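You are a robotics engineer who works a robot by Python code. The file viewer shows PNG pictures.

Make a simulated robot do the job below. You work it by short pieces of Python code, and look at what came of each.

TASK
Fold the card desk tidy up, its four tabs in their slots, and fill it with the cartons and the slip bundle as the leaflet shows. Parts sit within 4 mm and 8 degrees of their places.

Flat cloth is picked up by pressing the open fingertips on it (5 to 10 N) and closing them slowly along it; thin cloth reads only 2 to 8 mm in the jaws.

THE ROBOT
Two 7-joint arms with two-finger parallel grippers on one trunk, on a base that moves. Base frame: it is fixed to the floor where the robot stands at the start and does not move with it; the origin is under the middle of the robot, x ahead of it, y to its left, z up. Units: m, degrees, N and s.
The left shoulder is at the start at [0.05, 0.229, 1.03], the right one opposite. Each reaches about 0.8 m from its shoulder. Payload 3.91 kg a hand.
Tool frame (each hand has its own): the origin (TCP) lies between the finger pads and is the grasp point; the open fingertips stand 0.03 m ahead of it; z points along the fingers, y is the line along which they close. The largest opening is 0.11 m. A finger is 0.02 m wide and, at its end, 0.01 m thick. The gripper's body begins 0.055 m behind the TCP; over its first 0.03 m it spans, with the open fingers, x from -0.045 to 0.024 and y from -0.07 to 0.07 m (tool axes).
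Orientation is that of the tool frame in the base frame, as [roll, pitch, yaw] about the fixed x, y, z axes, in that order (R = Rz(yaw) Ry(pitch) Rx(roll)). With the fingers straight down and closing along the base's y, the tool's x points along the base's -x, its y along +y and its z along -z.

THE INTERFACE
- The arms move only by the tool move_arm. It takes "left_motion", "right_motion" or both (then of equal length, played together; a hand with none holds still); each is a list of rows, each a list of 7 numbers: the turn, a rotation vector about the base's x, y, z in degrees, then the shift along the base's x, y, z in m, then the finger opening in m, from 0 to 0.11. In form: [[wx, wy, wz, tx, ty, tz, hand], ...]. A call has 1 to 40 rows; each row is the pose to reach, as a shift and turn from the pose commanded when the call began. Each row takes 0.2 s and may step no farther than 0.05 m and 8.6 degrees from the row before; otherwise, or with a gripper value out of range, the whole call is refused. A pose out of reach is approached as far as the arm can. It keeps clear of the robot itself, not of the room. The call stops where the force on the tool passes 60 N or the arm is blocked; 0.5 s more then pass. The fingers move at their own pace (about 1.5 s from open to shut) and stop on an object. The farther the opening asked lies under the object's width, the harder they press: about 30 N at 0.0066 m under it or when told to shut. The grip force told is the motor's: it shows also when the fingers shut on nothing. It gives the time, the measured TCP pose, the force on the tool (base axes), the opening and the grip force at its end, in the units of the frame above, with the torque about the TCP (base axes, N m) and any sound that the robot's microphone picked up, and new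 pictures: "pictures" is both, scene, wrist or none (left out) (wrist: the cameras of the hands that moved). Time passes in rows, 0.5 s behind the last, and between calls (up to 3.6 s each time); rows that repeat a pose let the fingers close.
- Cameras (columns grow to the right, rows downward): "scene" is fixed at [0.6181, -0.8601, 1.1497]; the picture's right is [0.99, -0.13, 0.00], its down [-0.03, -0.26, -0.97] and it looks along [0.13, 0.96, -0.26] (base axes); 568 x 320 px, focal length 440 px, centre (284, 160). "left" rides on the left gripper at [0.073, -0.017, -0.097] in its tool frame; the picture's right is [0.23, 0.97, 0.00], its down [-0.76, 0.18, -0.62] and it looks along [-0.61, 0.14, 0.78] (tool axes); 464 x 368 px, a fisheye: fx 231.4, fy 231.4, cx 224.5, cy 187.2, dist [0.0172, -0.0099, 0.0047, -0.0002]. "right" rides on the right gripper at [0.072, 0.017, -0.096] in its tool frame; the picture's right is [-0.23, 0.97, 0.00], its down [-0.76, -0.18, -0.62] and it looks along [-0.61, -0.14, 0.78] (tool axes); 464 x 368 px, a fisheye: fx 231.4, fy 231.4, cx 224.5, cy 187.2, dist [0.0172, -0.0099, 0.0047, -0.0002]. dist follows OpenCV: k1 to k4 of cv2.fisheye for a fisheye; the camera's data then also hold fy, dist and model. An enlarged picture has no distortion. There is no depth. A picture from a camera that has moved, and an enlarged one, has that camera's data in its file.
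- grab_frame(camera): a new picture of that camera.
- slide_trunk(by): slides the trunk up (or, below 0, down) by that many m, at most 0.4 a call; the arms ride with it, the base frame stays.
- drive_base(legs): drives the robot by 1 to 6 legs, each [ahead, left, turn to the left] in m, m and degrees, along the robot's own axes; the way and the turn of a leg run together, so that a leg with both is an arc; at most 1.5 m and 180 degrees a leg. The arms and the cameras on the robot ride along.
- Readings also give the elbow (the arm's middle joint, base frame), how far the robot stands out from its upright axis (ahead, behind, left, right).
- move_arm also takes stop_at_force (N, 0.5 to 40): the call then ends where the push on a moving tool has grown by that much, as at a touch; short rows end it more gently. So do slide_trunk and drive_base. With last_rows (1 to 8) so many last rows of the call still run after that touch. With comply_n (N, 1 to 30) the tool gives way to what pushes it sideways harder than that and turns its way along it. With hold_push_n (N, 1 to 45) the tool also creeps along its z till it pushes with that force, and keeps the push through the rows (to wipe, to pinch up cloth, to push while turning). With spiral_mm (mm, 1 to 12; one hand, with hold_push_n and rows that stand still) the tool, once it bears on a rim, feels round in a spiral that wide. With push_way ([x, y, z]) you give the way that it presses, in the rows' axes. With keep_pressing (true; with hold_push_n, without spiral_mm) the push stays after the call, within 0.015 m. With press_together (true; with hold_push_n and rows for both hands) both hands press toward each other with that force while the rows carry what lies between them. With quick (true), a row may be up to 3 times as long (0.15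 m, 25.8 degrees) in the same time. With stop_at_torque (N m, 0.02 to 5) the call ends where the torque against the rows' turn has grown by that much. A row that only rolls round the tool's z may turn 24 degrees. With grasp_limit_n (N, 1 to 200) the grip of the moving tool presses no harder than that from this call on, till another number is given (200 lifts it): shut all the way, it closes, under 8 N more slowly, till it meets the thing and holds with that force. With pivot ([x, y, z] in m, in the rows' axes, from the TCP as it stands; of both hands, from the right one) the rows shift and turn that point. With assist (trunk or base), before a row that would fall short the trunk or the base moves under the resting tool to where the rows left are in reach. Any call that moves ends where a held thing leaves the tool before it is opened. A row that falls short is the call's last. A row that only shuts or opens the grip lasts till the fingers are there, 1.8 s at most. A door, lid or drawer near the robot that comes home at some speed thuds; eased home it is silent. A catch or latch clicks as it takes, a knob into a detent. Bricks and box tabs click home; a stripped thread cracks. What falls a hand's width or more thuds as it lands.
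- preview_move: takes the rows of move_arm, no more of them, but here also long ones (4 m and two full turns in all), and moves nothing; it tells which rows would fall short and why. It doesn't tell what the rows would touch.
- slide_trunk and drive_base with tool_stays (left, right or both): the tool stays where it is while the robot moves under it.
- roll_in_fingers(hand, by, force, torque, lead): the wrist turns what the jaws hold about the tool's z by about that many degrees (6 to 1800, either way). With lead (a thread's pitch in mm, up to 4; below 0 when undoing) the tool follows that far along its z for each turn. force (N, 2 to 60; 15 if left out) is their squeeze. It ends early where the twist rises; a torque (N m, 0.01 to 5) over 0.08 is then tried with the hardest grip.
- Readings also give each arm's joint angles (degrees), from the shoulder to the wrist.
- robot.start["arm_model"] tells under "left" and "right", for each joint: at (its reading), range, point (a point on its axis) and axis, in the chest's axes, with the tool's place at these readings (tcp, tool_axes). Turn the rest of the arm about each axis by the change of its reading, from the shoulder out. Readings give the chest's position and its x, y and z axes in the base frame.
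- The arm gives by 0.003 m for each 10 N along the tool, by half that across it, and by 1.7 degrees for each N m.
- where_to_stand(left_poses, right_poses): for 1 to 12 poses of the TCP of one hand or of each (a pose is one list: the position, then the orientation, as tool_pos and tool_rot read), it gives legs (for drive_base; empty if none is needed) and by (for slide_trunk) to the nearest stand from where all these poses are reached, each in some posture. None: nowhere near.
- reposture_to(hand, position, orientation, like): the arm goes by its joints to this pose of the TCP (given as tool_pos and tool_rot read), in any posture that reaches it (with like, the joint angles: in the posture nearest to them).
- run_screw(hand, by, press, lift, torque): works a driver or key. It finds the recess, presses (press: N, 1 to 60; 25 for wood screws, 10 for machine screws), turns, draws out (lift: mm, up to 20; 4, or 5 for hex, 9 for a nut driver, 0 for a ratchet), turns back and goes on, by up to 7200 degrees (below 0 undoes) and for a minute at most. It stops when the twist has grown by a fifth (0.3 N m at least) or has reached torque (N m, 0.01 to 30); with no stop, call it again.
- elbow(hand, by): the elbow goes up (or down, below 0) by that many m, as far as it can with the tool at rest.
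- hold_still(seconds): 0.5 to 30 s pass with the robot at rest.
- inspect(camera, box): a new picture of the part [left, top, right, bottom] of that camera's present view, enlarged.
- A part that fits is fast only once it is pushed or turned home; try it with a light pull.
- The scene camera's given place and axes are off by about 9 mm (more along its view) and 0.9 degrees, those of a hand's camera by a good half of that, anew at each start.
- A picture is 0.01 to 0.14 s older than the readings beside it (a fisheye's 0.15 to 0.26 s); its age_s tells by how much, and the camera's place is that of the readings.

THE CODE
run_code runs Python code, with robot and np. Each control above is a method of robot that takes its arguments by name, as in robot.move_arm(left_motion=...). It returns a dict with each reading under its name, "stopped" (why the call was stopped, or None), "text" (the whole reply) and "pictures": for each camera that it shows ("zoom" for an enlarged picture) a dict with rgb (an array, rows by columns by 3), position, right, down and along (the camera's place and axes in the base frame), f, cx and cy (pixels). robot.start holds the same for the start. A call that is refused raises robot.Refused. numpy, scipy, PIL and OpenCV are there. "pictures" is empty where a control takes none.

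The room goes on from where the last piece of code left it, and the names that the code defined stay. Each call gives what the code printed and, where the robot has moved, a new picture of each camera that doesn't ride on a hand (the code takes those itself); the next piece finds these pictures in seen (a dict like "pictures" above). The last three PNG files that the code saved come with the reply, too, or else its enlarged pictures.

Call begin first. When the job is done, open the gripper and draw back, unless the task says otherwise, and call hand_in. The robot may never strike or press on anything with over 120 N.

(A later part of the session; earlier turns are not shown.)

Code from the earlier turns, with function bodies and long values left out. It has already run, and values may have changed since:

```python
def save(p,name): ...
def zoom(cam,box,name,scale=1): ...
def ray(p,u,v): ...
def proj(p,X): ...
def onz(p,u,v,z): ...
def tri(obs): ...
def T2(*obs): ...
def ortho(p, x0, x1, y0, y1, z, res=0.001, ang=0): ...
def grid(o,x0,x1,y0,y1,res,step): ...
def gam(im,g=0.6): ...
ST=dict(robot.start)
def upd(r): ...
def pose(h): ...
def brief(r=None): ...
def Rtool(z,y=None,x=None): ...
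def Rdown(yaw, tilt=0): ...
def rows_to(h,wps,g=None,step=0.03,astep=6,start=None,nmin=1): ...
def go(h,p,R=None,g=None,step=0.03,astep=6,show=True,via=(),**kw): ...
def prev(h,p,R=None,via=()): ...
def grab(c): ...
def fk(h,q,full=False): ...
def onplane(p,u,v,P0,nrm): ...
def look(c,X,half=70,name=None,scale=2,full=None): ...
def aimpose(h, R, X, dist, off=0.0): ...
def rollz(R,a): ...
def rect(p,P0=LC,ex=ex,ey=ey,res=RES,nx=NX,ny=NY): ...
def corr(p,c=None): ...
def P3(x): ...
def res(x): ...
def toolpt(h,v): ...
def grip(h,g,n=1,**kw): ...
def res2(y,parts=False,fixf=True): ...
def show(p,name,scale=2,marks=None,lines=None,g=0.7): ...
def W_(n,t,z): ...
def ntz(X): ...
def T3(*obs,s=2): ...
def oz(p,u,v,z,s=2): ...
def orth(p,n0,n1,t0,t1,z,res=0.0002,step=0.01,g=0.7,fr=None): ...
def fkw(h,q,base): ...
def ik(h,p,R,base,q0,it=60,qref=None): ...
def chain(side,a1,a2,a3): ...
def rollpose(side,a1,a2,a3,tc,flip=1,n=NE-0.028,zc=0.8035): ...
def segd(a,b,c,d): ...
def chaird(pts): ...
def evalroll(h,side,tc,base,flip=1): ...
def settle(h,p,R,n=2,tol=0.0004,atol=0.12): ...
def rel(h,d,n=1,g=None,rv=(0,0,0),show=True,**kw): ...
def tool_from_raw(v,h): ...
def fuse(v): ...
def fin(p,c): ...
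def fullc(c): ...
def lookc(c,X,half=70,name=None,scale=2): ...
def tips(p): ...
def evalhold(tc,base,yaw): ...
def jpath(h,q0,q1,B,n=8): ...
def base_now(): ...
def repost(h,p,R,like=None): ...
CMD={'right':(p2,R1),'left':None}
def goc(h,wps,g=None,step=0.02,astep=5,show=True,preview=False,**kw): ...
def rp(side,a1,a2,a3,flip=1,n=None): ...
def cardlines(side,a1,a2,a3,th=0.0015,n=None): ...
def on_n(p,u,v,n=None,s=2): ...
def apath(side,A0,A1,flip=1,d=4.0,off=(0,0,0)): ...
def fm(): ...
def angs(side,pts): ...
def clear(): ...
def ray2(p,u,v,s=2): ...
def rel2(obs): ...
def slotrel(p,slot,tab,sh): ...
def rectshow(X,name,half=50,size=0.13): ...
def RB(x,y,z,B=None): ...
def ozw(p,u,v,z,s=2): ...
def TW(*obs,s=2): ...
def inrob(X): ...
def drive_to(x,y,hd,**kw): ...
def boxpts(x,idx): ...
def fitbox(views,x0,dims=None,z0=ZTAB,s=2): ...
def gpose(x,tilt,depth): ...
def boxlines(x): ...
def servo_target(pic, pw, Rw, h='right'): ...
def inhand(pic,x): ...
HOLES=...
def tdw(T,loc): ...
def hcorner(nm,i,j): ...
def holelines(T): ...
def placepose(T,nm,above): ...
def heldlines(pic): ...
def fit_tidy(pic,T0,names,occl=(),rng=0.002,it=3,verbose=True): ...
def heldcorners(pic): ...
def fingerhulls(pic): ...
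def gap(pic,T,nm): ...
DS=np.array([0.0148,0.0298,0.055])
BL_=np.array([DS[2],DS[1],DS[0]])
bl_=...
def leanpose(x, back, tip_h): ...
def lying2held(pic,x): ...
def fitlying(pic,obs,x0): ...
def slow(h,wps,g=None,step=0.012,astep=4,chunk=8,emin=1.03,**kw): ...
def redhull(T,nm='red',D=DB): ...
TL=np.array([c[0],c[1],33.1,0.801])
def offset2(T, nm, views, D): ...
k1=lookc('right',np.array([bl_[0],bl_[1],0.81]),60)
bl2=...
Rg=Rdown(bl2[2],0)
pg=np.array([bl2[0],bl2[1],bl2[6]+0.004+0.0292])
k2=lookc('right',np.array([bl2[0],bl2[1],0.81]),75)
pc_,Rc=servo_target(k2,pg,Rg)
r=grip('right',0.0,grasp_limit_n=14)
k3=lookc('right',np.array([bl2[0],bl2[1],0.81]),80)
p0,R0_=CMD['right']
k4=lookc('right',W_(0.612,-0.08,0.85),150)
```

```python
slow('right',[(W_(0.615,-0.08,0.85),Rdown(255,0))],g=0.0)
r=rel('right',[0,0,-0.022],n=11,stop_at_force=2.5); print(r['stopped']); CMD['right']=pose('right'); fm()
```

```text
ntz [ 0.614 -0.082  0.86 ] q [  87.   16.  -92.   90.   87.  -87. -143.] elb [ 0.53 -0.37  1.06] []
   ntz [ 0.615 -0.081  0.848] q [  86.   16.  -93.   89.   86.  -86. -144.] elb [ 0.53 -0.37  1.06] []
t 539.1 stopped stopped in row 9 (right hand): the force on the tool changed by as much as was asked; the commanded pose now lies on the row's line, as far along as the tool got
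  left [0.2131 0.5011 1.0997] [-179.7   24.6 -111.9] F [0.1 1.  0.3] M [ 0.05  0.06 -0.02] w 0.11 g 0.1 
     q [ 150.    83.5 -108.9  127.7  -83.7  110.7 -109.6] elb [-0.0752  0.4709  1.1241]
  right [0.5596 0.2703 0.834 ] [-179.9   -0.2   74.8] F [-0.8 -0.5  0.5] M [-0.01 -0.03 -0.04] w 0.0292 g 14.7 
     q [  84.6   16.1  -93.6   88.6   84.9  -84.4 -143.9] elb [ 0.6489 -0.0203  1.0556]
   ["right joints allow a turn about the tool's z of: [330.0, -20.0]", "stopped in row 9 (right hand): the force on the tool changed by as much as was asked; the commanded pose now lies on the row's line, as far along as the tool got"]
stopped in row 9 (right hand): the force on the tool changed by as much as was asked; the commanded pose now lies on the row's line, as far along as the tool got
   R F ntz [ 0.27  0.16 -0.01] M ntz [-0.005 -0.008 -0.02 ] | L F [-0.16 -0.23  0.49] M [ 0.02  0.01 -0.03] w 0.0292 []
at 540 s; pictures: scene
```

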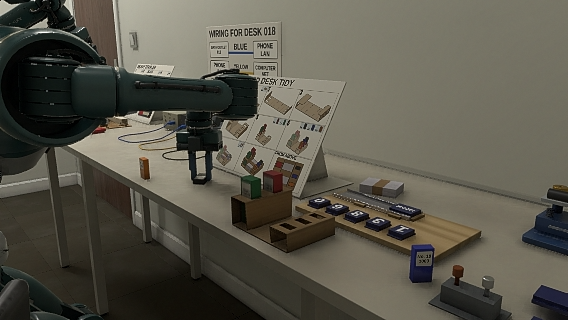

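```python
P,R=pose('right')
bl3=bl2.copy(); bl3[:2]=P[:2]; bl3[2]=255
r=grip('right',0.055)
goc('right',[(CMD['right'][0]+[0,0,0.035],CMD['right'][1])],g=0.055,step=0.008,show=False)
k5=lookc('right',np.array([bl3[0],bl3[1],0.81]),70)
show(k5,'k5.png',marks=tips(k5),lines=boxlines(bl3))
```

```text
at 542 s; pictures: scene, k5.png
```

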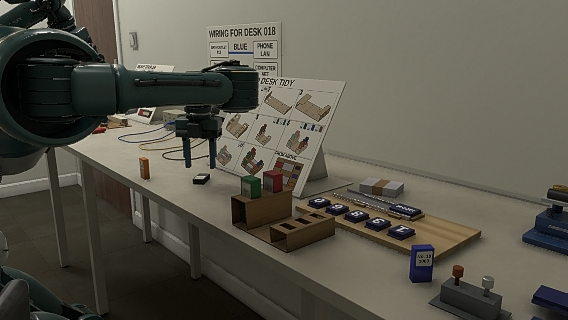

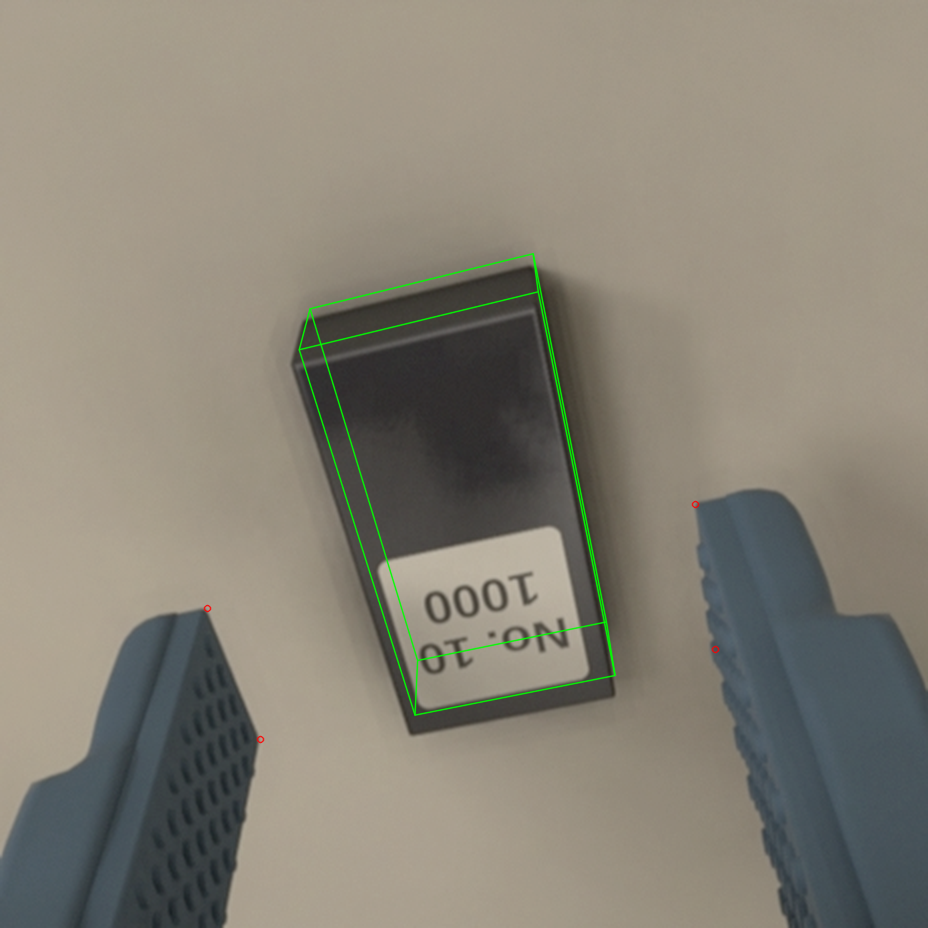

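```python
bl4=fitbox([(k5,[(-1,-1,1,292,365),(-1,1,1,535,309),(1,-1,1,410,735),(1,1,1,614,696),(-1,-1,0,303,321),(-1,1,0,531,267)])],bl3[:6],dims=BL_,z0=0.7998)
pg,Rg=leanpose(bl4,0.019,0.0100)
pc_,Rc=servo_target(k5,pg,Rg)
zz=Rg.apply([0,0,1])
print(ntz(pc_),ntz(zz))
slow('right',[(CMD['right'][0]+[0,0,0.02],CMD['right'][1]),(pc_-zz*0.03+[0,0,0.025],Rc)],g=0.055,emin=0.98)
goc('right',[(pc_-zz*0.02,Rc)],g=0.052,step=0.006)
k6=lookc('right',np.array([bl4[0],bl4[1],0.81]),80)
show(k6,'k6.png',marks=tips(k6),lines=boxlines(bl4))
```

```text
ntz [ 0.6149 -0.0804  0.8011] yaw 254.83 dims [55.5587 29.7603 15.1673] offs [0.  0.  1.3] rms 1.31
[ 0.5937 -0.1003  0.8314] [ 0.5285  0.4697 -0.7071]
   ntz [ 0.596 -0.098  0.884] q [  87.   31.  -91.  114.   70.  -74. -131.] elb [ 0.51 -0.45  1.07] []
   ntz [ 0.577 -0.116  0.878] q [  78.   43.  -93.  131.   37.  -62. -117.] elb [ 0.48 -0.5   1.03] []
t 546.9 stopped None
  left [0.2132 0.5011 1.0997] [-179.7   24.6 -111.9] F [-0.2  0.8  0. ] M [0.03 0.03 0.  ] w 0.11 g 0.1 
     q [ 150.    83.5 -108.9  127.7  -83.6  110.7 -109.6] elb [-0.0752  0.4709  1.1241]
  right [0.5481 0.2255 0.8462] [179.5 -44.8  75.1] F [-0.4 -0.5  0.6] M [ 0.   -0.01  0.  ] w 0.0521 g 0.0 
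     q [  73.7   41.5  -95.   127.8   31.3  -60.  -116.8] elb [ 0.6699 -0.1541  1.0148]
   ["right joints allow a turn about the tool's z of: [280.0, -110.0]"]
  err ntz mm [-1.1 -1.8  0.6] deg [-0.35 -0.09 -0.06]
at 547 s; pictures: scene, k6.png
```

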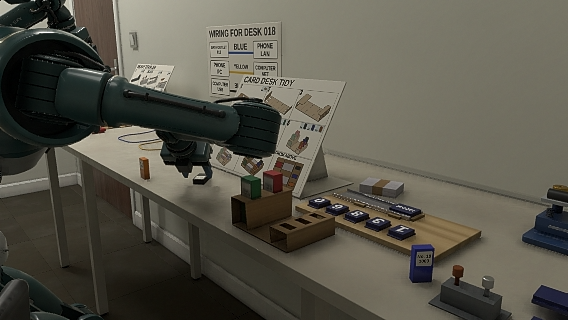

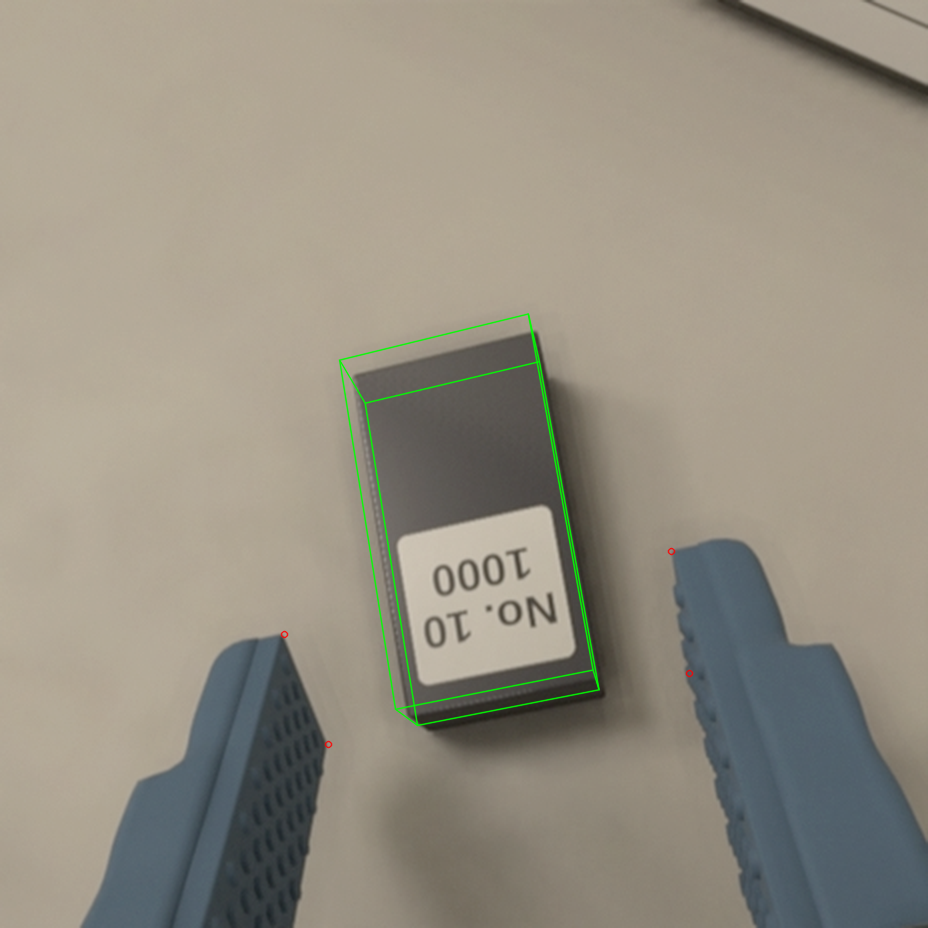

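```python
bl5=fitbox([(k6,[(-1,-1,1,353,375),(-1,1,1,537,331),(1,-1,1,406,717),(1,1,1,603,675),(1,-1,0,428,729),(1,1,0,606,694)])],bl4[:6],dims=BL_,z0=0.8003)
pg,Rg=leanpose(bl5,0.019,0.0100)
pc_,Rc=servo_target(k6,pg,Rg)
r=upd(robot.elbow(hand='right',by=0.09)); print(ST['right_elbow'],ST['right_joint angles'],ntz(pose('right')[0]-CMD['right'][0])*1000)
k7=lookc('right',np.array([bl5[0],bl5[1],0.81]),80)
show(k7,'k7.png',marks=tips(k7),lines=boxlines(bl5))
```

```text
ntz [ 0.6148 -0.082   0.7996] yaw 254.98 dims [54.7556 29.6936 14.6477] offs [-0.   0.  -0.7] rms 1.04
[0.6782, -0.1212, 1.1019] [95.5, 35.9, -119.1, 127.5, 27.5, -50.5, -96.5] [-0.669  -1.1658 -0.0514]
at 548 s; pictures: scene, k7.png
```

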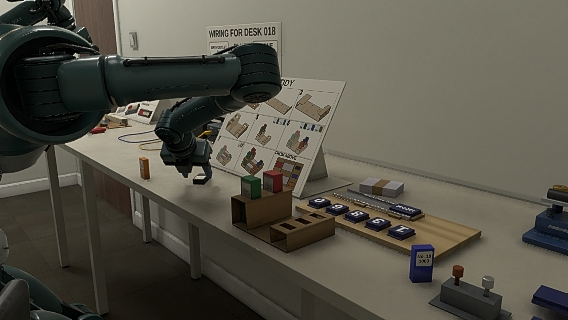

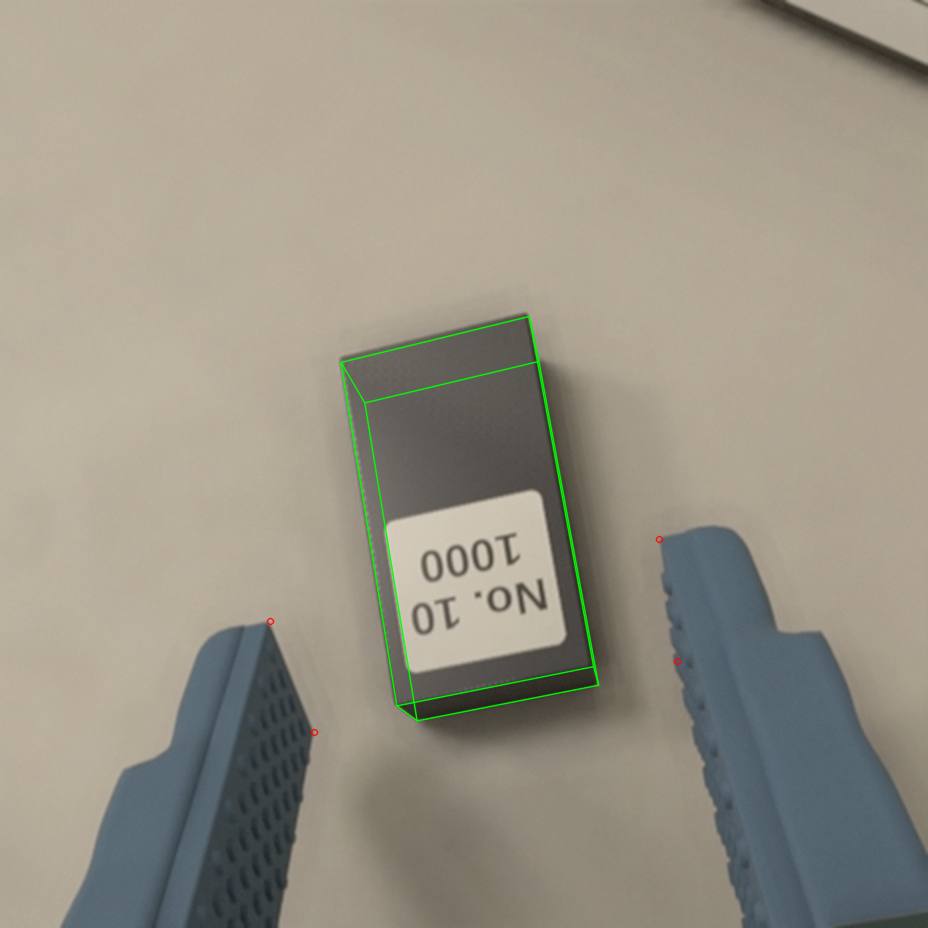

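```python
pc_,Rc=servo_target(k7,pg,Rg)
goc('right',[(pc_,Rc)],g=0.052,step=0.004,stop_at_force=4)
r=grip('right',0.0,grasp_limit_n=18); brief(r)
k8=lookc('right',np.array([bl5[0],bl5[1],0.81]),80)
show(k8,'k8.png',marks=tips(k8),lines=boxlines(bl5))
print(ntz(k8['tool'][0]-pg)*1000)
```

```text
t 549.7 stopped None
  left [0.2131 0.5013 1.0997] [-179.7   24.6 -111.9] F [-0.3 -0.9  0.2] M [-0.01  0.02 -0.01] w 0.11 g 0.0 
     q [ 149.3   84.  -108.6  128.2  -84.1  110.4 -109.5] elb [-0.0772  0.4704  1.127 ]
  right [0.5514 0.2405 0.8311] [179.6 -44.9  75.1] F [0.5 0.5 0.4] M [-0.03  0.   -0.01] w 0.0521 g 0.2 
     q [  93.1   33.5 -119.   123.5   26.3  -49.3  -96.4] elb [ 0.6767 -0.1084  1.0937]
   ["right joints allow a turn about the tool's z of: [340.0, -120.0]"]
  err ntz mm [-1.  -0.3  0.4] deg [-0.47 -0.14 -0.06]
t 551.0 stopped None
  left [0.2131 0.5012 1.0997] [-179.7   24.6 -111.9] F [ 0.   0.3 -0.2] M [ 0.   -0.02  0.02] w 0.11 g 0.1 
     q [ 149.3   84.  -108.6  128.2  -84.1  110.4 -109.5] elb [-0.0772  0.4704  1.127 ]
  right [0.552  0.2396 0.83  ] [-179.8  -44.7   74.7] F [ 0.7 -0.3  1. ] M [-0.01 -0.01  0.03] w 0.029 g 17.2 
     q [  93.2   33.7 -119.   123.4   26.6  -48.8  -96.4] elb [ 0.6739 -0.1108  1.0919]
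   ["right joints allow a turn about the tool's z of: [340.0, -120.0]"]
[-0.3751  0.1399 -0.1138]
at 551 s; pictures: scene, k8.png
```

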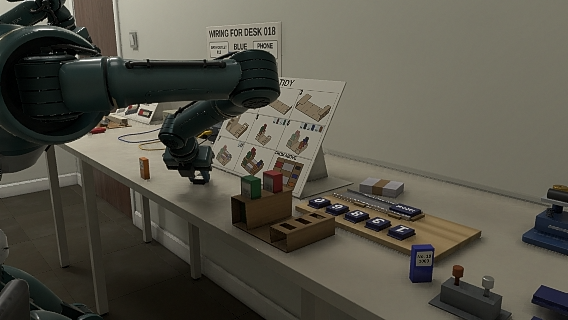

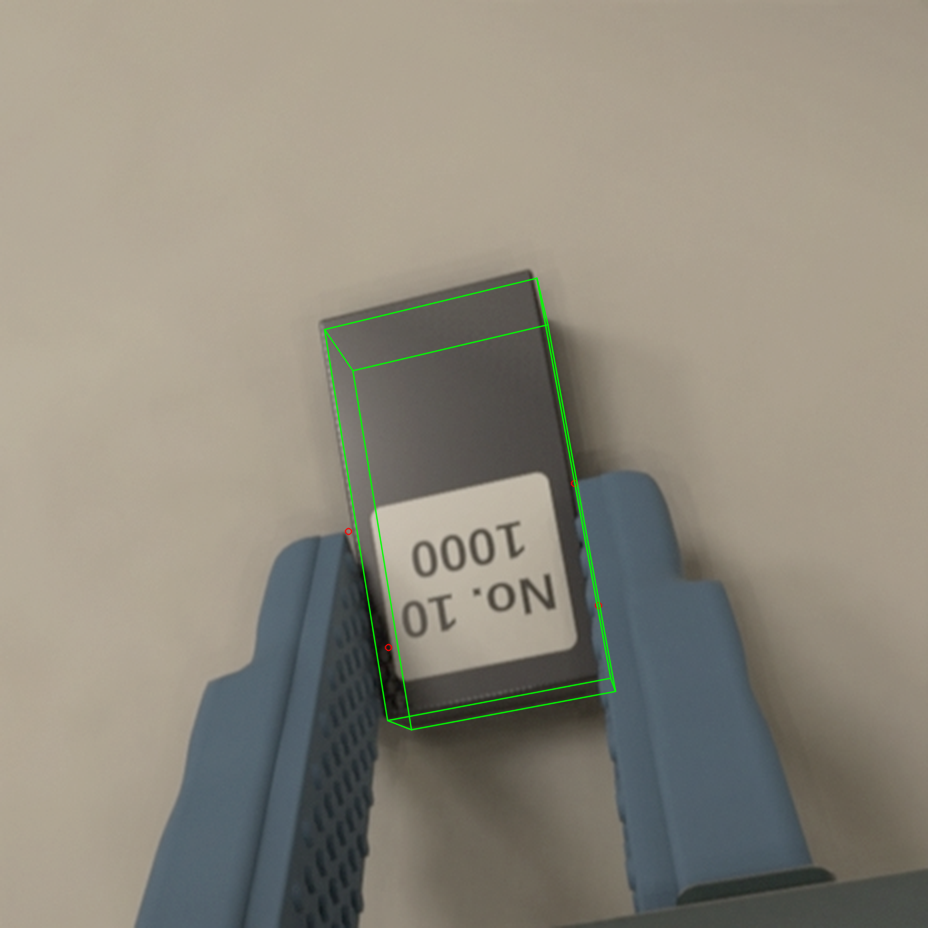

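```python
bl6=fitlying(k8,[(-1,-1,1,319,321),(-1,1,1,531,269)],bl5)
HELD=lying2held(k8,bl6); print(HELD[0],HELD[1].as_euler('xyz',degrees=True),HELD[2])
p0,R0_=CMD['right']
goc('right',[(p0+[0,0,0.02],R0_)],g=0.0,step=0.005,show=False)
slow('right',[(p0+[0,0,0.125],R0_)],g=0.0,emin=1.06)
p0,R0_=CMD['right']
slow('right',[(p0,rollz(R0_,90))],g=0.0,astep=6,chunk=5,emin=1.08)
slow('right',[(p0,rollz(R0_,180))],g=0.0,astep=6,chunk=5,emin=1.08)
P,R=pose('right'); print((R*HELD[1]).as_euler('xyz',degrees=True), ntz(P+R.apply(HELD[0])))
k9=lookc('right',P+R.apply([0,0,0.03]),80)
show(k9,'k9.png',marks=tips(k9),lines=heldlines(k9))
```

```text
[ 0.1 -0.2 -0.   0.2]
[ 0.0248 -0.0002  0.0573] [-179.9413  -45.2806  179.8058] [0.0146 0.0297 0.0548]
   ntz [ 0.592 -0.102  0.945] q [ 113.   36. -115.  129.   52.  -48. -104.] elb [ 0.48 -0.48  1.18] []
   ntz [ 0.592 -0.101  0.956] q [ 115.   36. -114.  129.   55.  -48. -106.] elb [ 0.48 -0.47  1.18] []
   ntz [ 0.594 -0.102  0.955] q [ 108.   38. -108.  129.   54.  -53.  -82.] elb [ 0.48 -0.49  1.16] []
   ntz [ 0.594 -0.102  0.955] q [ 104.   39. -103.  129.   54.  -56.  -56.] elb [ 0.49 -0.49  1.13] []
   ntz [ 0.594 -0.102  0.955] q [ 98.  40. -96. 129.  54. -60. -32.] elb [ 0.49 -0.49  1.12] []
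   ntz [ 0.593 -0.102  0.955] q [ 97.  40. -95. 129.  54. -61. -27.] elb [ 0.49 -0.49  1.11] []
   ntz [ 0.593 -0.102  0.955] q [ 92.  40. -90. 129.  54. -64.   1.] elb [ 0.49 -0.49  1.09] []
   ntz [ 0.594 -0.101  0.956] q [ 86.  40. -83. 129.  53. -68.  28.] elb [ 0.49 -0.49  1.06] []
   elbow raised to [0.6726, -0.1439, 1.141]
   ntz [ 0.593 -0.101  0.956] q [ 97.  40. -96. 129.  53. -60.  64.] elb [ 0.49 -0.49  1.11] []
[-0.0791  0.0808 74.9366] [ 0.6104 -0.0859  0.898 ]
at 565 s; pictures: scene, k9.png
```

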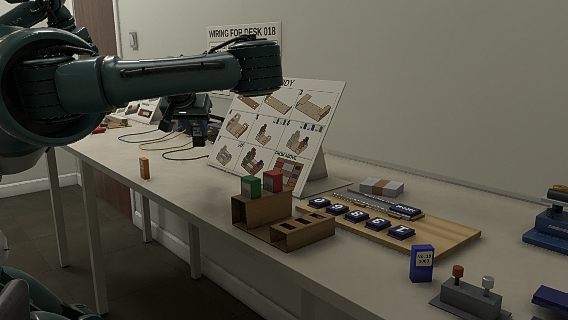

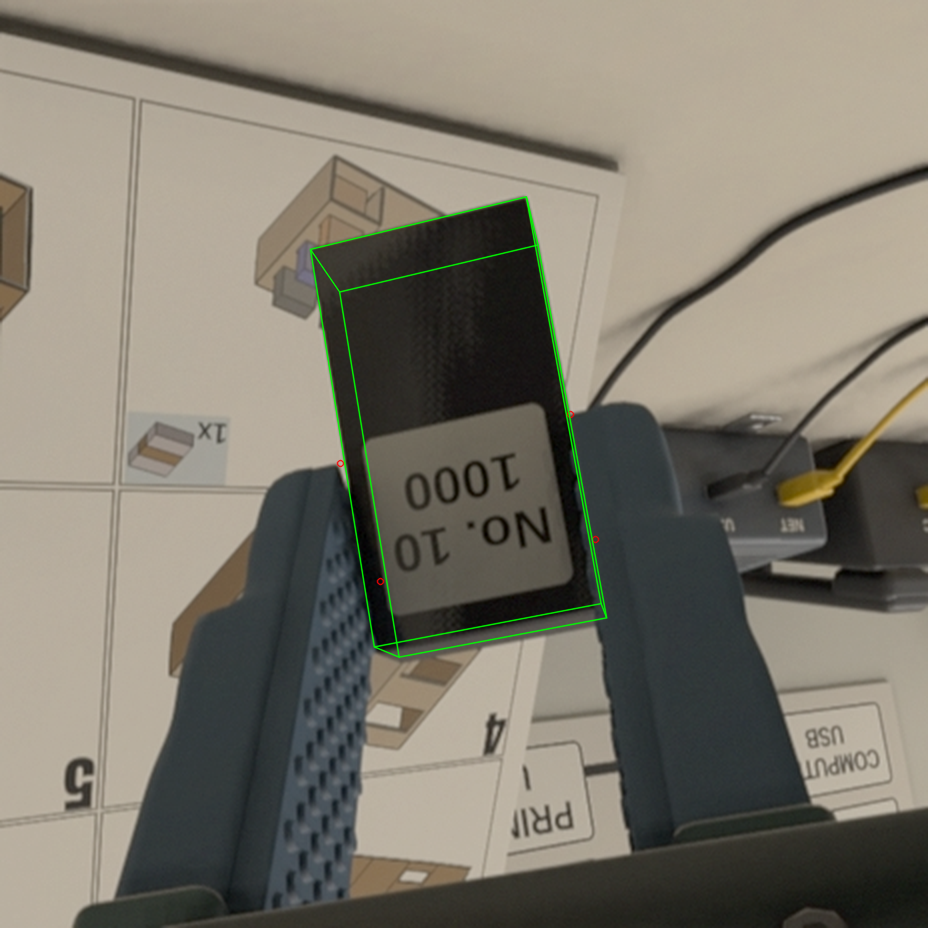

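```python
upd(robot.elbow(hand='right',by=0.06)); print(ST['right_elbow'])
p0,R0_=CMD['right']
slow('right',[(p0+[0,0,-0.087],R0_)],g=0.0,step=0.008,chunk=6,emin=1.06)
r=rel('right',[0,0,-0.016],n=16,stop_at_force=2.0); CMD['right']=pose('right'); fm()
P,R=pose('right'); print((R*HELD[1]).as_euler('xyz',degrees=True), ntz(P+R.apply(HELD[0])))
k10=lookc('right',P+R.apply([0,0,0.03]),80)
show(k10,'k10.png',marks=tips(k10),lines=heldlines(k10))
```

```text
[0.6617, -0.139, 1.1767]
   ntz [ 0.595 -0.102  0.906] q [ 106.   36. -115.  128.   43.  -50.   78.] elb [ 0.5  -0.47  1.14] []
   ntz [ 0.593 -0.102  0.87 ] q [  99.   35. -117.  127.   34.  -50.   81.] elb [ 0.5  -0.47  1.12] []
t 572.2 stopped stopped in row 13 (right hand): the force on the tool changed by as much as was asked; the commanded pose now lies on the row's line, as far along as the tool got
  left [0.2131 0.5011 1.0997] [-179.7   24.6 -111.9] F [0.5 0.5 0.7] M [-0.01 -0.05  0.02] w 0.11 g 0.2 
     q [ 150.4   83.4 -109.1  127.6  -83.6  110.7 -109.6] elb [-0.0766  0.4703  1.1282]
  right [0.5517 0.2407 0.8587] [-179.8   45.4 -105. ] F [-0.8  0.2  0.3] M [-0.02 -0.01  0.03] w 0.029 g 17.2 
     q [  97.5   34.8 -117.2  126.    31.7  -49.8   81.7] elb [ 0.677  -0.1154  1.1077]
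   ["right joints allow a turn about the tool's z of: [180.0, -300.0]", "stopped in row 13 (right hand): the force on the tool changed by as much as was asked; the commanded pose now lies on the row's line, as far along as the tool got"]
   R F ntz [ 0.16 -0.29  0.44] M ntz [ 0.02  -0.025  0.   ] | L F [-0.25 -0.53  0.07] M [ 0.01 -0.01 -0.01] w 0.029 []
[-0.22   -0.019  74.9945] [ 0.611  -0.0855  0.8008]
at 573 s; pictures: scene, k10.png
```

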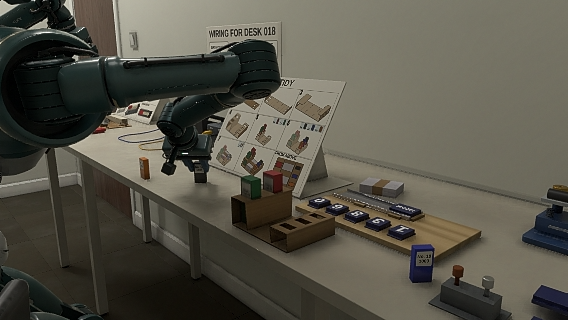

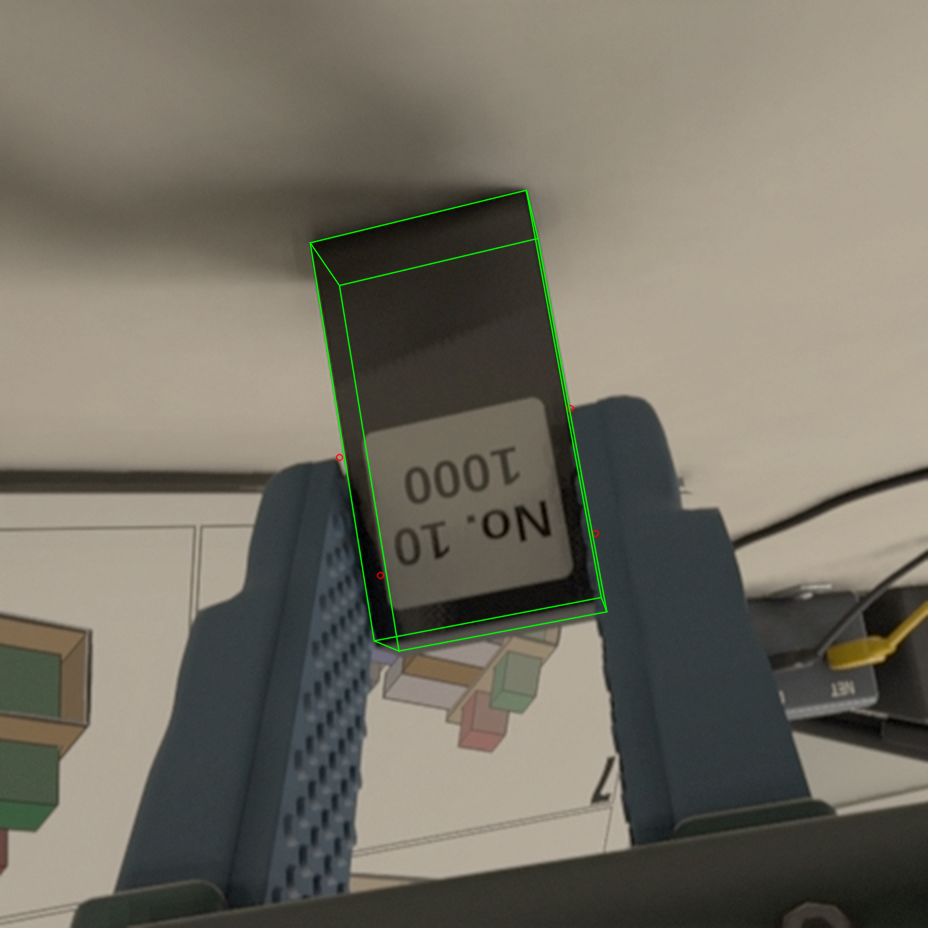

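```python
P,R=k10['tool']; Pb=P+R.apply(HELD[0])
black2=np.r_[Pb[:2],75.0,DS,0.8003]
grip('right',0.055)
p0,R0_=CMD['right']
goc('right',[(p0+[0,0,0.04],R0_)],g=0.055,step=0.006,show=False)
pg,Rg=gpose(black2,10,0.015)
slow('right',[(p0+[0,0,0.06],R0_),(pg+[0,0,0.05],Rg)],g=0.055,emin=1.06)
goc('right',[(pg+[0,0,0.03],Rg)],g=0.052,step=0.006)
k11=lookc('right',np.r_[black2[:2],0.83],70)
show(k11,'k11.png',marks=tips(k11),lines=boxlines(black2))
```

```text
ntz [ 0.604 -0.091  0.92 ] q [ 114.   25. -114.  111.   89.  -55.   50.] elb [ 0.5  -0.42  1.19] []
   ntz [ 0.609 -0.089  0.919] q [ 113.   19. -113.  101.  103.  -64.   40.] elb [ 0.51 -0.39  1.19] []
t 579.5 stopped None
  left [0.2132 0.5012 1.0997] [-179.7   24.6 -111.9] F [-0.7  1.   0.4] M [ 0.    0.   -0.03] w 0.11 g 0.1 
     q [ 150.3   83.5 -109.2  127.7  -83.7  110.6 -109.6] elb [-0.0746  0.4709  1.1256]
  right [0.556  0.2598 0.8991] [ 179.9    9.9 -104.9] F [0.3 0.6 0.1] M [0.   0.03 0.01] w 0.052 g 0.0 
     q [ 110.8   18.6 -114.2  100.8  100.4  -62.5   40.6] elb [ 0.642  -0.0428  1.1807]
   ["right joints allow a turn about the tool's z of: [150.0, -210.0]"]
  err ntz mm [-0.9  0.2 -0.1] deg [0.01 0.14 0.12]
at 580 s; pictures: scene, k11.png
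```

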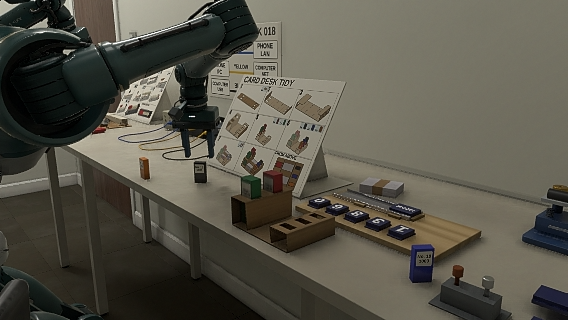

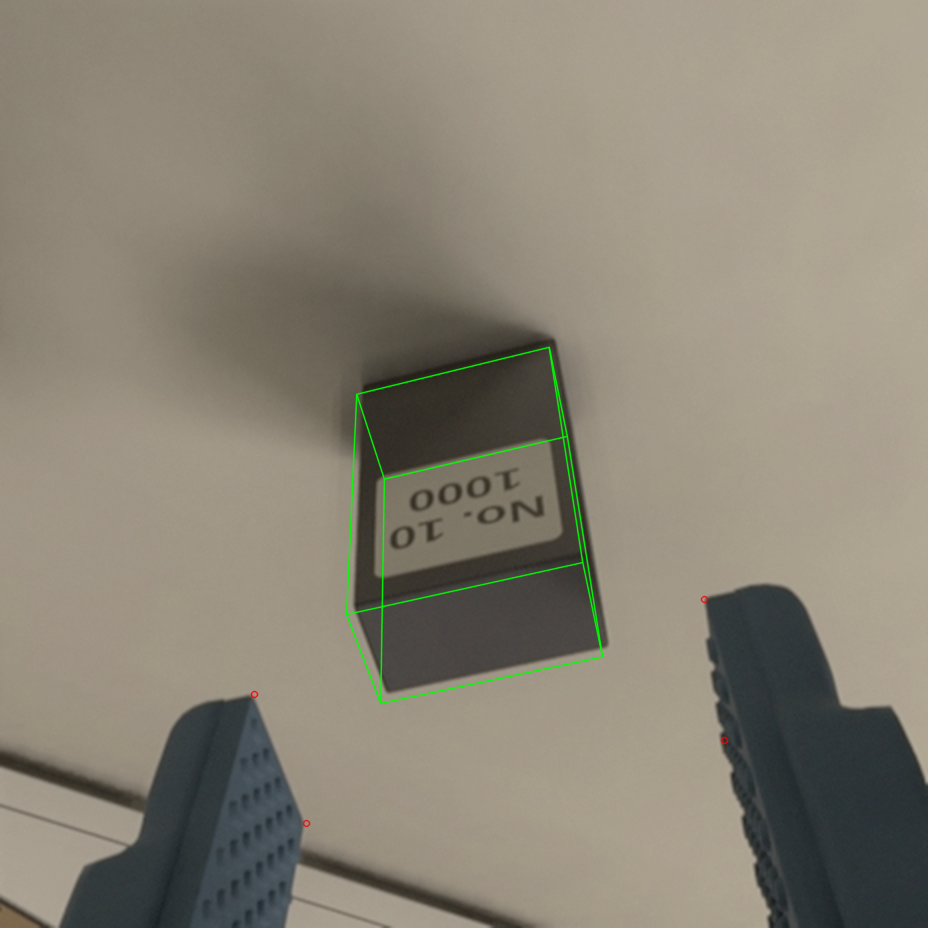

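```python
black3=fitbox([(k11,[(-1,-1,0,363,386),(-1,1,0,554,339),(-1,-1,1,354,605),(-1,1,1,589,554),(1,-1,1,387,693),(1,1,1,608,646)])],black2[:6],dims=DS,z0=0.8003)
pg,Rg=gpose(black3,10,0.015)
pc_,Rc=servo_target(k11,pg,Rg)
goc('right',[(pc_,Rc)],g=0.052,step=0.005,stop_at_force=3,show=False)
print(ntz(pose('right')[0]-pg)*1000)
r=grip('right',0.0,grasp_limit_n=14); brief(r)
k12=lookc('right',np.r_[black3[:2],0.835],70)
show(k12,'k12.png',marks=tips(k12),lines=boxlines(black3)); show(k12,'k12r.png',g=0.5)
print(ntz(k12['tool'][0]-pg)*1000)
```

```text
ntz [ 0.6099 -0.0845  0.8   ] yaw 74.98 dims [14.5684 29.6172 54.9995] offs [-0.  -0.  -0.3] rms 0.50
[ 1.1469 -1.1401  0.5191]
t 583.0 stopped None
  left [0.2131 0.5012 1.0997] [-179.7   24.6 -111.9] F [-0.7  0.4 -0.1] M [0.03 0.   0.  ] w 0.11 g 0.2 
     q [ 150.3   83.5 -109.2  127.7  -83.6  110.7 -109.6] elb [-0.0746  0.4709  1.1256]
  right [0.5571 0.2593 0.8693] [ 179.9    9.9 -104.8] F [-0.5 -0.8  0.2] M [-0.01 -0.02  0.02] w 0.0292 g 14.7 
     q [ 108.6   17.7 -116.9  100.9   97.5  -59.2   42.2] elb [ 0.642  -0.0311  1.17  ]
   ["right joints allow a turn about the tool's z of: [130.0, -210.0]"]
[ 0.6916 -0.8063  0.2629]
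at 583 s; pictures: scene, k12.png, k12r.png
```

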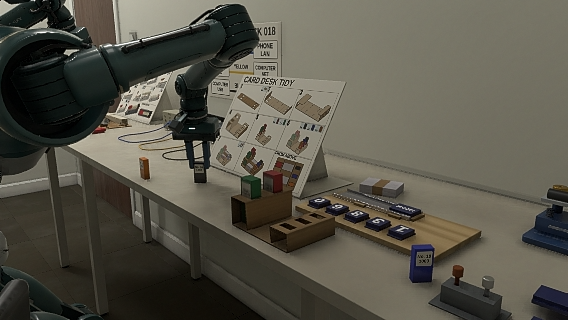

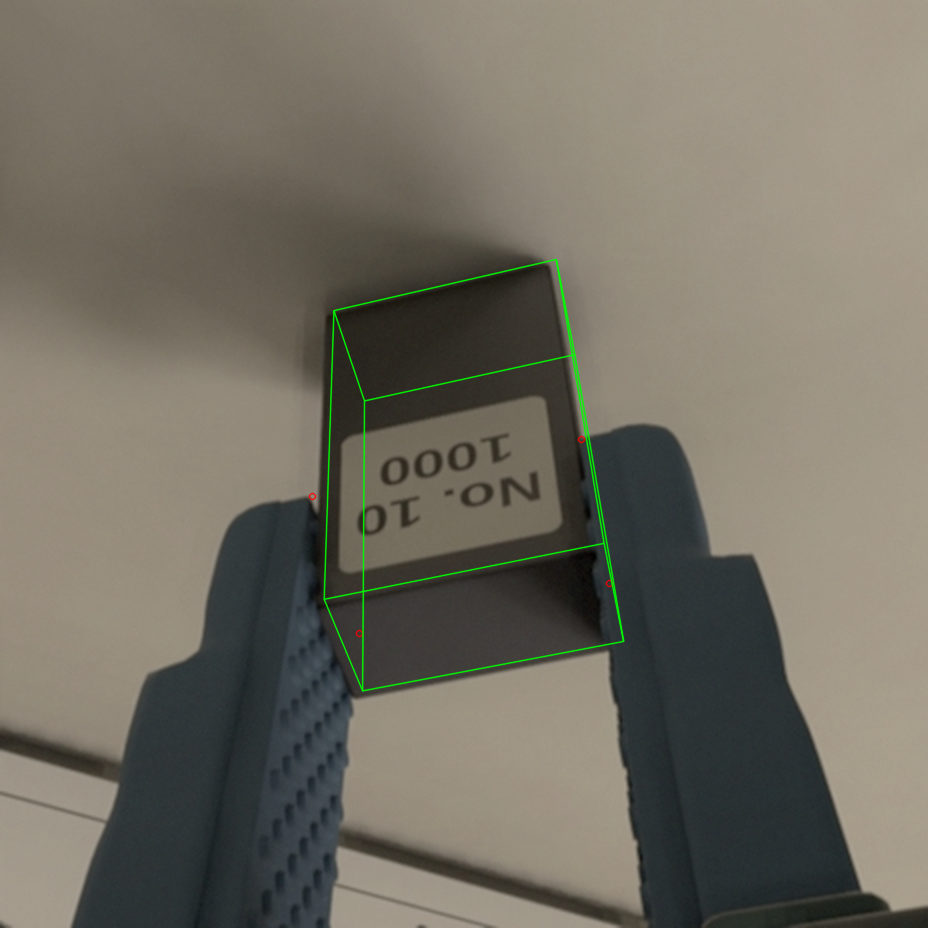

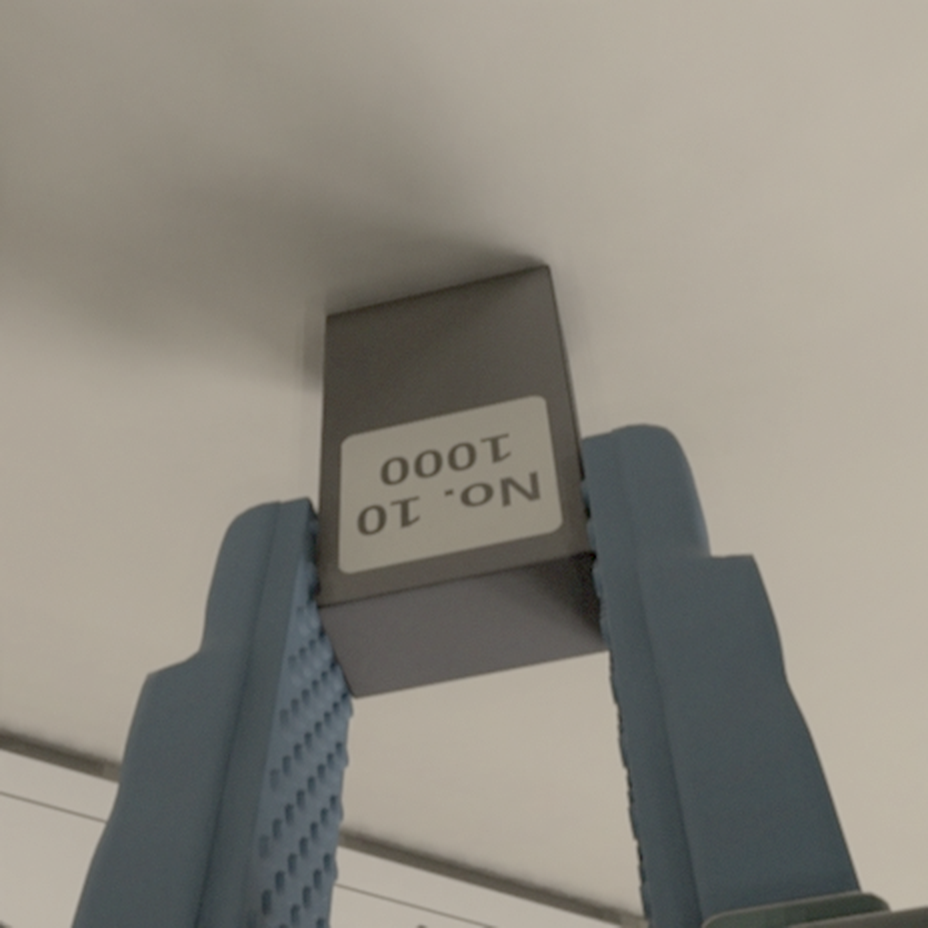

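```python
black4=fitbox([(k12,[(-1,-1,0,327,315),(-1,1,0,549,265),(-1,-1,1,317,605),(1,-1,1,354,697)])],black3[:6],dims=black3[3:6],z0=0.8003)
HELD=inhand(k12,black4); print(HELD[0],HELD[1].as_euler('xyz',degrees=True))
p0,R0_=CMD['right']
goc('right',[(p0+[0,0,0.02],R0_)],g=0.0,step=0.005,show=False)
pp_,Rp=placepose(TL,'black',0.02); print(ntz(pp_))
a=ntz(p0); b=ntz(pp_)
slow('right',[(W_(a[0]-0.01,a[1],1.04),R0_)],g=0.0,emin=1.06)
slow('right',[(W_(b[0],b[1],1.04),Rp)],g=0.0,step=0.014,emin=1.06)
slow('right',[(pp_+[0,0,0.01],Rp)],g=0.0,emin=1.0)
goc('right',[(pp_,Rp)],g=0.0,step=0.003)
Xh=tdw(TL,[0.02,-0.06,0.04])
m1=lookc('right',Xh,70); show(m1,'m1.png',marks=tips(m1),lines=heldlines(m1)+holelines(TL))
```

```text
ntz [ 0.6108 -0.085   0.8004] yaw 74.65 dims [14.6119 29.5525 55.0489] offs [0.  0.  0.1] rms 0.33
[0.0077 0.     0.0685] [ 179.8616   -9.8949 -179.495 ]
[ 0.5997 -0.5257  0.9265]
   ntz [ 0.6   -0.089  0.981] q [ 118.   20. -108.  100.  109.  -71.   38.] elb [ 0.49 -0.39  1.22] []
   ntz [ 0.597 -0.089  1.04 ] q [ 123.   20. -104.   97.  115.  -77.   35.] elb [ 0.48 -0.4   1.24] []
   ntz [ 0.598 -0.199  1.039] q [ 128.   39. -109.  108.  113.  -79.   38.] elb [ 0.45 -0.49  1.23] []
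   ntz [ 0.599 -0.308  1.04 ] q [ 131.   56. -113.  113.  109.  -86.   37.] elb [ 0.4  -0.56  1.2 ] []
   ntz [ 0.6   -0.416  1.04 ] q [ 135.   71. -115.  110.  104.  -94.   31.] elb [ 0.34 -0.61  1.16] []
   ntz [ 0.6   -0.525  1.04 ] q [ 136.   81. -115.  100.   97. -100.   23.] elb [ 0.3  -0.63  1.13] []
   ntz [ 0.6   -0.526  0.947] q [ 126.   86. -118.  106.   91.  -88.   24.] elb [ 0.29 -0.63  1.1 ] []
   ntz [ 0.6   -0.527  0.937] q [ 124.   86. -119.  106.   90.  -86.   24.] elb [ 0.29 -0.63  1.1 ] []
t 599.7 stopped None
  left [0.2132 0.5012 1.0997] [-179.7   24.6 -111.9] F [-0.1 -0.1  1.1] M [-0.02 -0.01  0.  ] w 0.11 g 0.0 
     q [ 150.2   83.7 -109.3  127.9  -83.8  110.5 -109.6] elb [-0.0733  0.4687  1.1259]
  right [ 0.7898 -0.1122  0.9281] [ 179.6    9.6 -146.3] F [ 0.3 -0.3 -0.4] M [0.03 0.01 0.  ] w 0.0292 g 14.7 
     q [ 123.1   86.6 -119.1  106.6   89.3  -84.4   23.9] elb [ 0.5837 -0.3717  1.0959]
   ["right joints allow a turn about the tool's z of: [140.0, -190.0]"]
  err ntz mm [-0.3 -0.7  1.6] deg [0.34 0.3  0.17]
at 600 s; pictures: scene, m1.png
```

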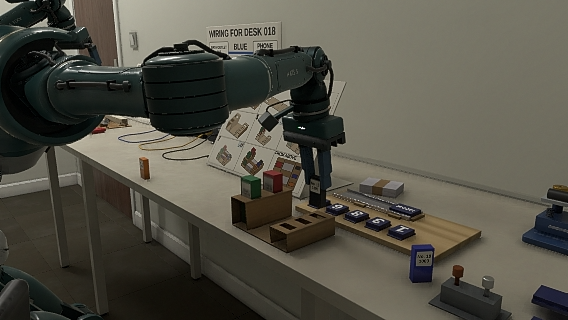

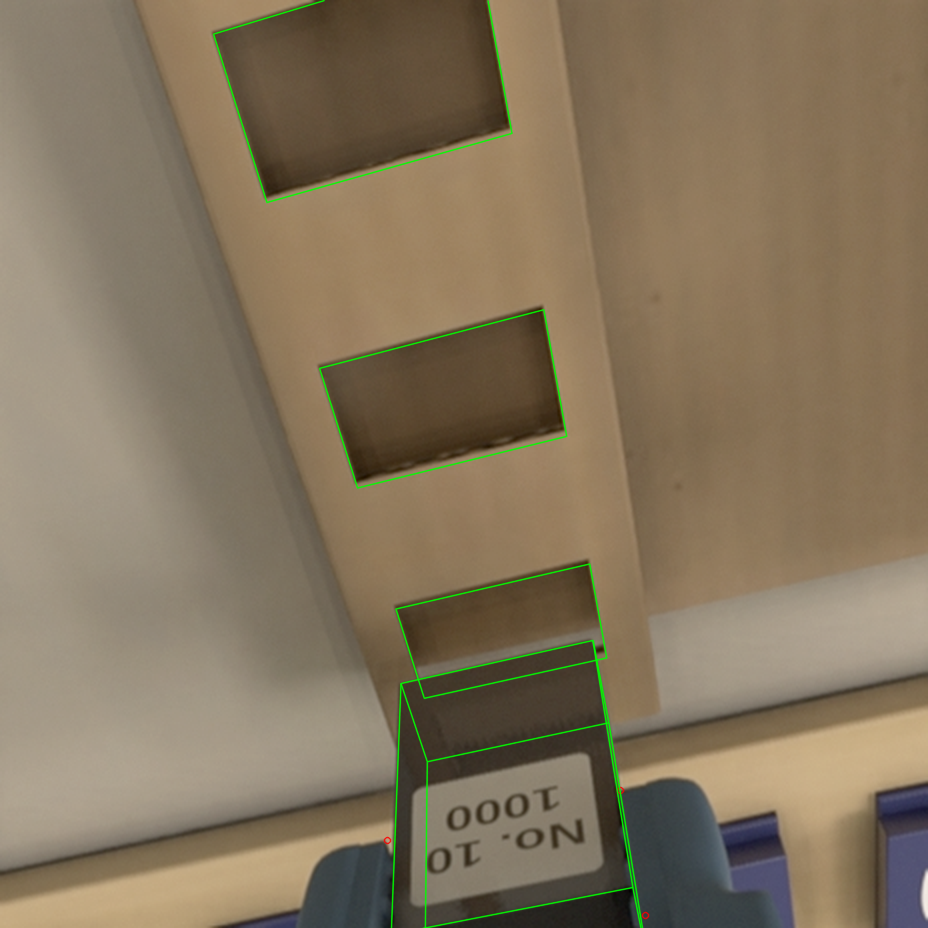

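```python
TR=fit_tidy(m1,TL,['black','blue','orange'],occl=[heldcorners(m1)]+fingerhulls(m1),rng=0.0012)
gap(m1,TR,'black')
pw,Rw=placepose(TR,'black',0.004); pc_,Rc=servo_target(m1,pw,Rw)
goc('right',[(pc_,Rc)],g=0.0,step=0.003,stop_at_force=2.5,show=False)
Xh=tdw(TR,[0.037,-0.06,0.04])
m2=lookc('right',Xh,40); show(m2,'m2.png',lines=None)
s5=lookc('scene',Xh,(32,18)); show(s5,'s5.png')
gap(m2,TR,'black')
a,b,da,db,h=HOLES['black']
for p in (m2,s5):
    print([(i,j,*((proj(p,tdw(TR,hcorner('black',i,j)))[0]+.5)*2-.5).round(0)) for i in(-1,1) for j in(-1,1)])
```

```text
tidy ntz [ 0.5666 -0.4656  0.8003] yaw 33.15 n 111 med res mm 0.060
carton bottom - hole (depth,left,up) mm [ 0.24 -0.2  21.5 ] turn deg [0.29 0.28 0.16]
carton bottom - hole (depth,left,up) mm [0.08 0.08 3.54] turn deg [-0.09 -0.07 -0.34]
[(-1, -1, np.float64(238.0), np.float64(427.0)), (-1, 1, np.float64(656.0), np.float64(330.0)), (1, -1, np.float64(301.0), np.float64(610.0)), (1, 1, np.float64(694.0), np.float64(524.0))]
[(-1, -1, np.float64(623.0), np.float64(424.0)), (-1, 1, np.float64(409.0), np.float64(339.0)), (1, -1, np.float64(737.0), np.float64(384.0)), (1, 1, np.float64(522.0), np.float64(301.0))]
at 601 s; pictures: scene, m2.png, s5.png
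```

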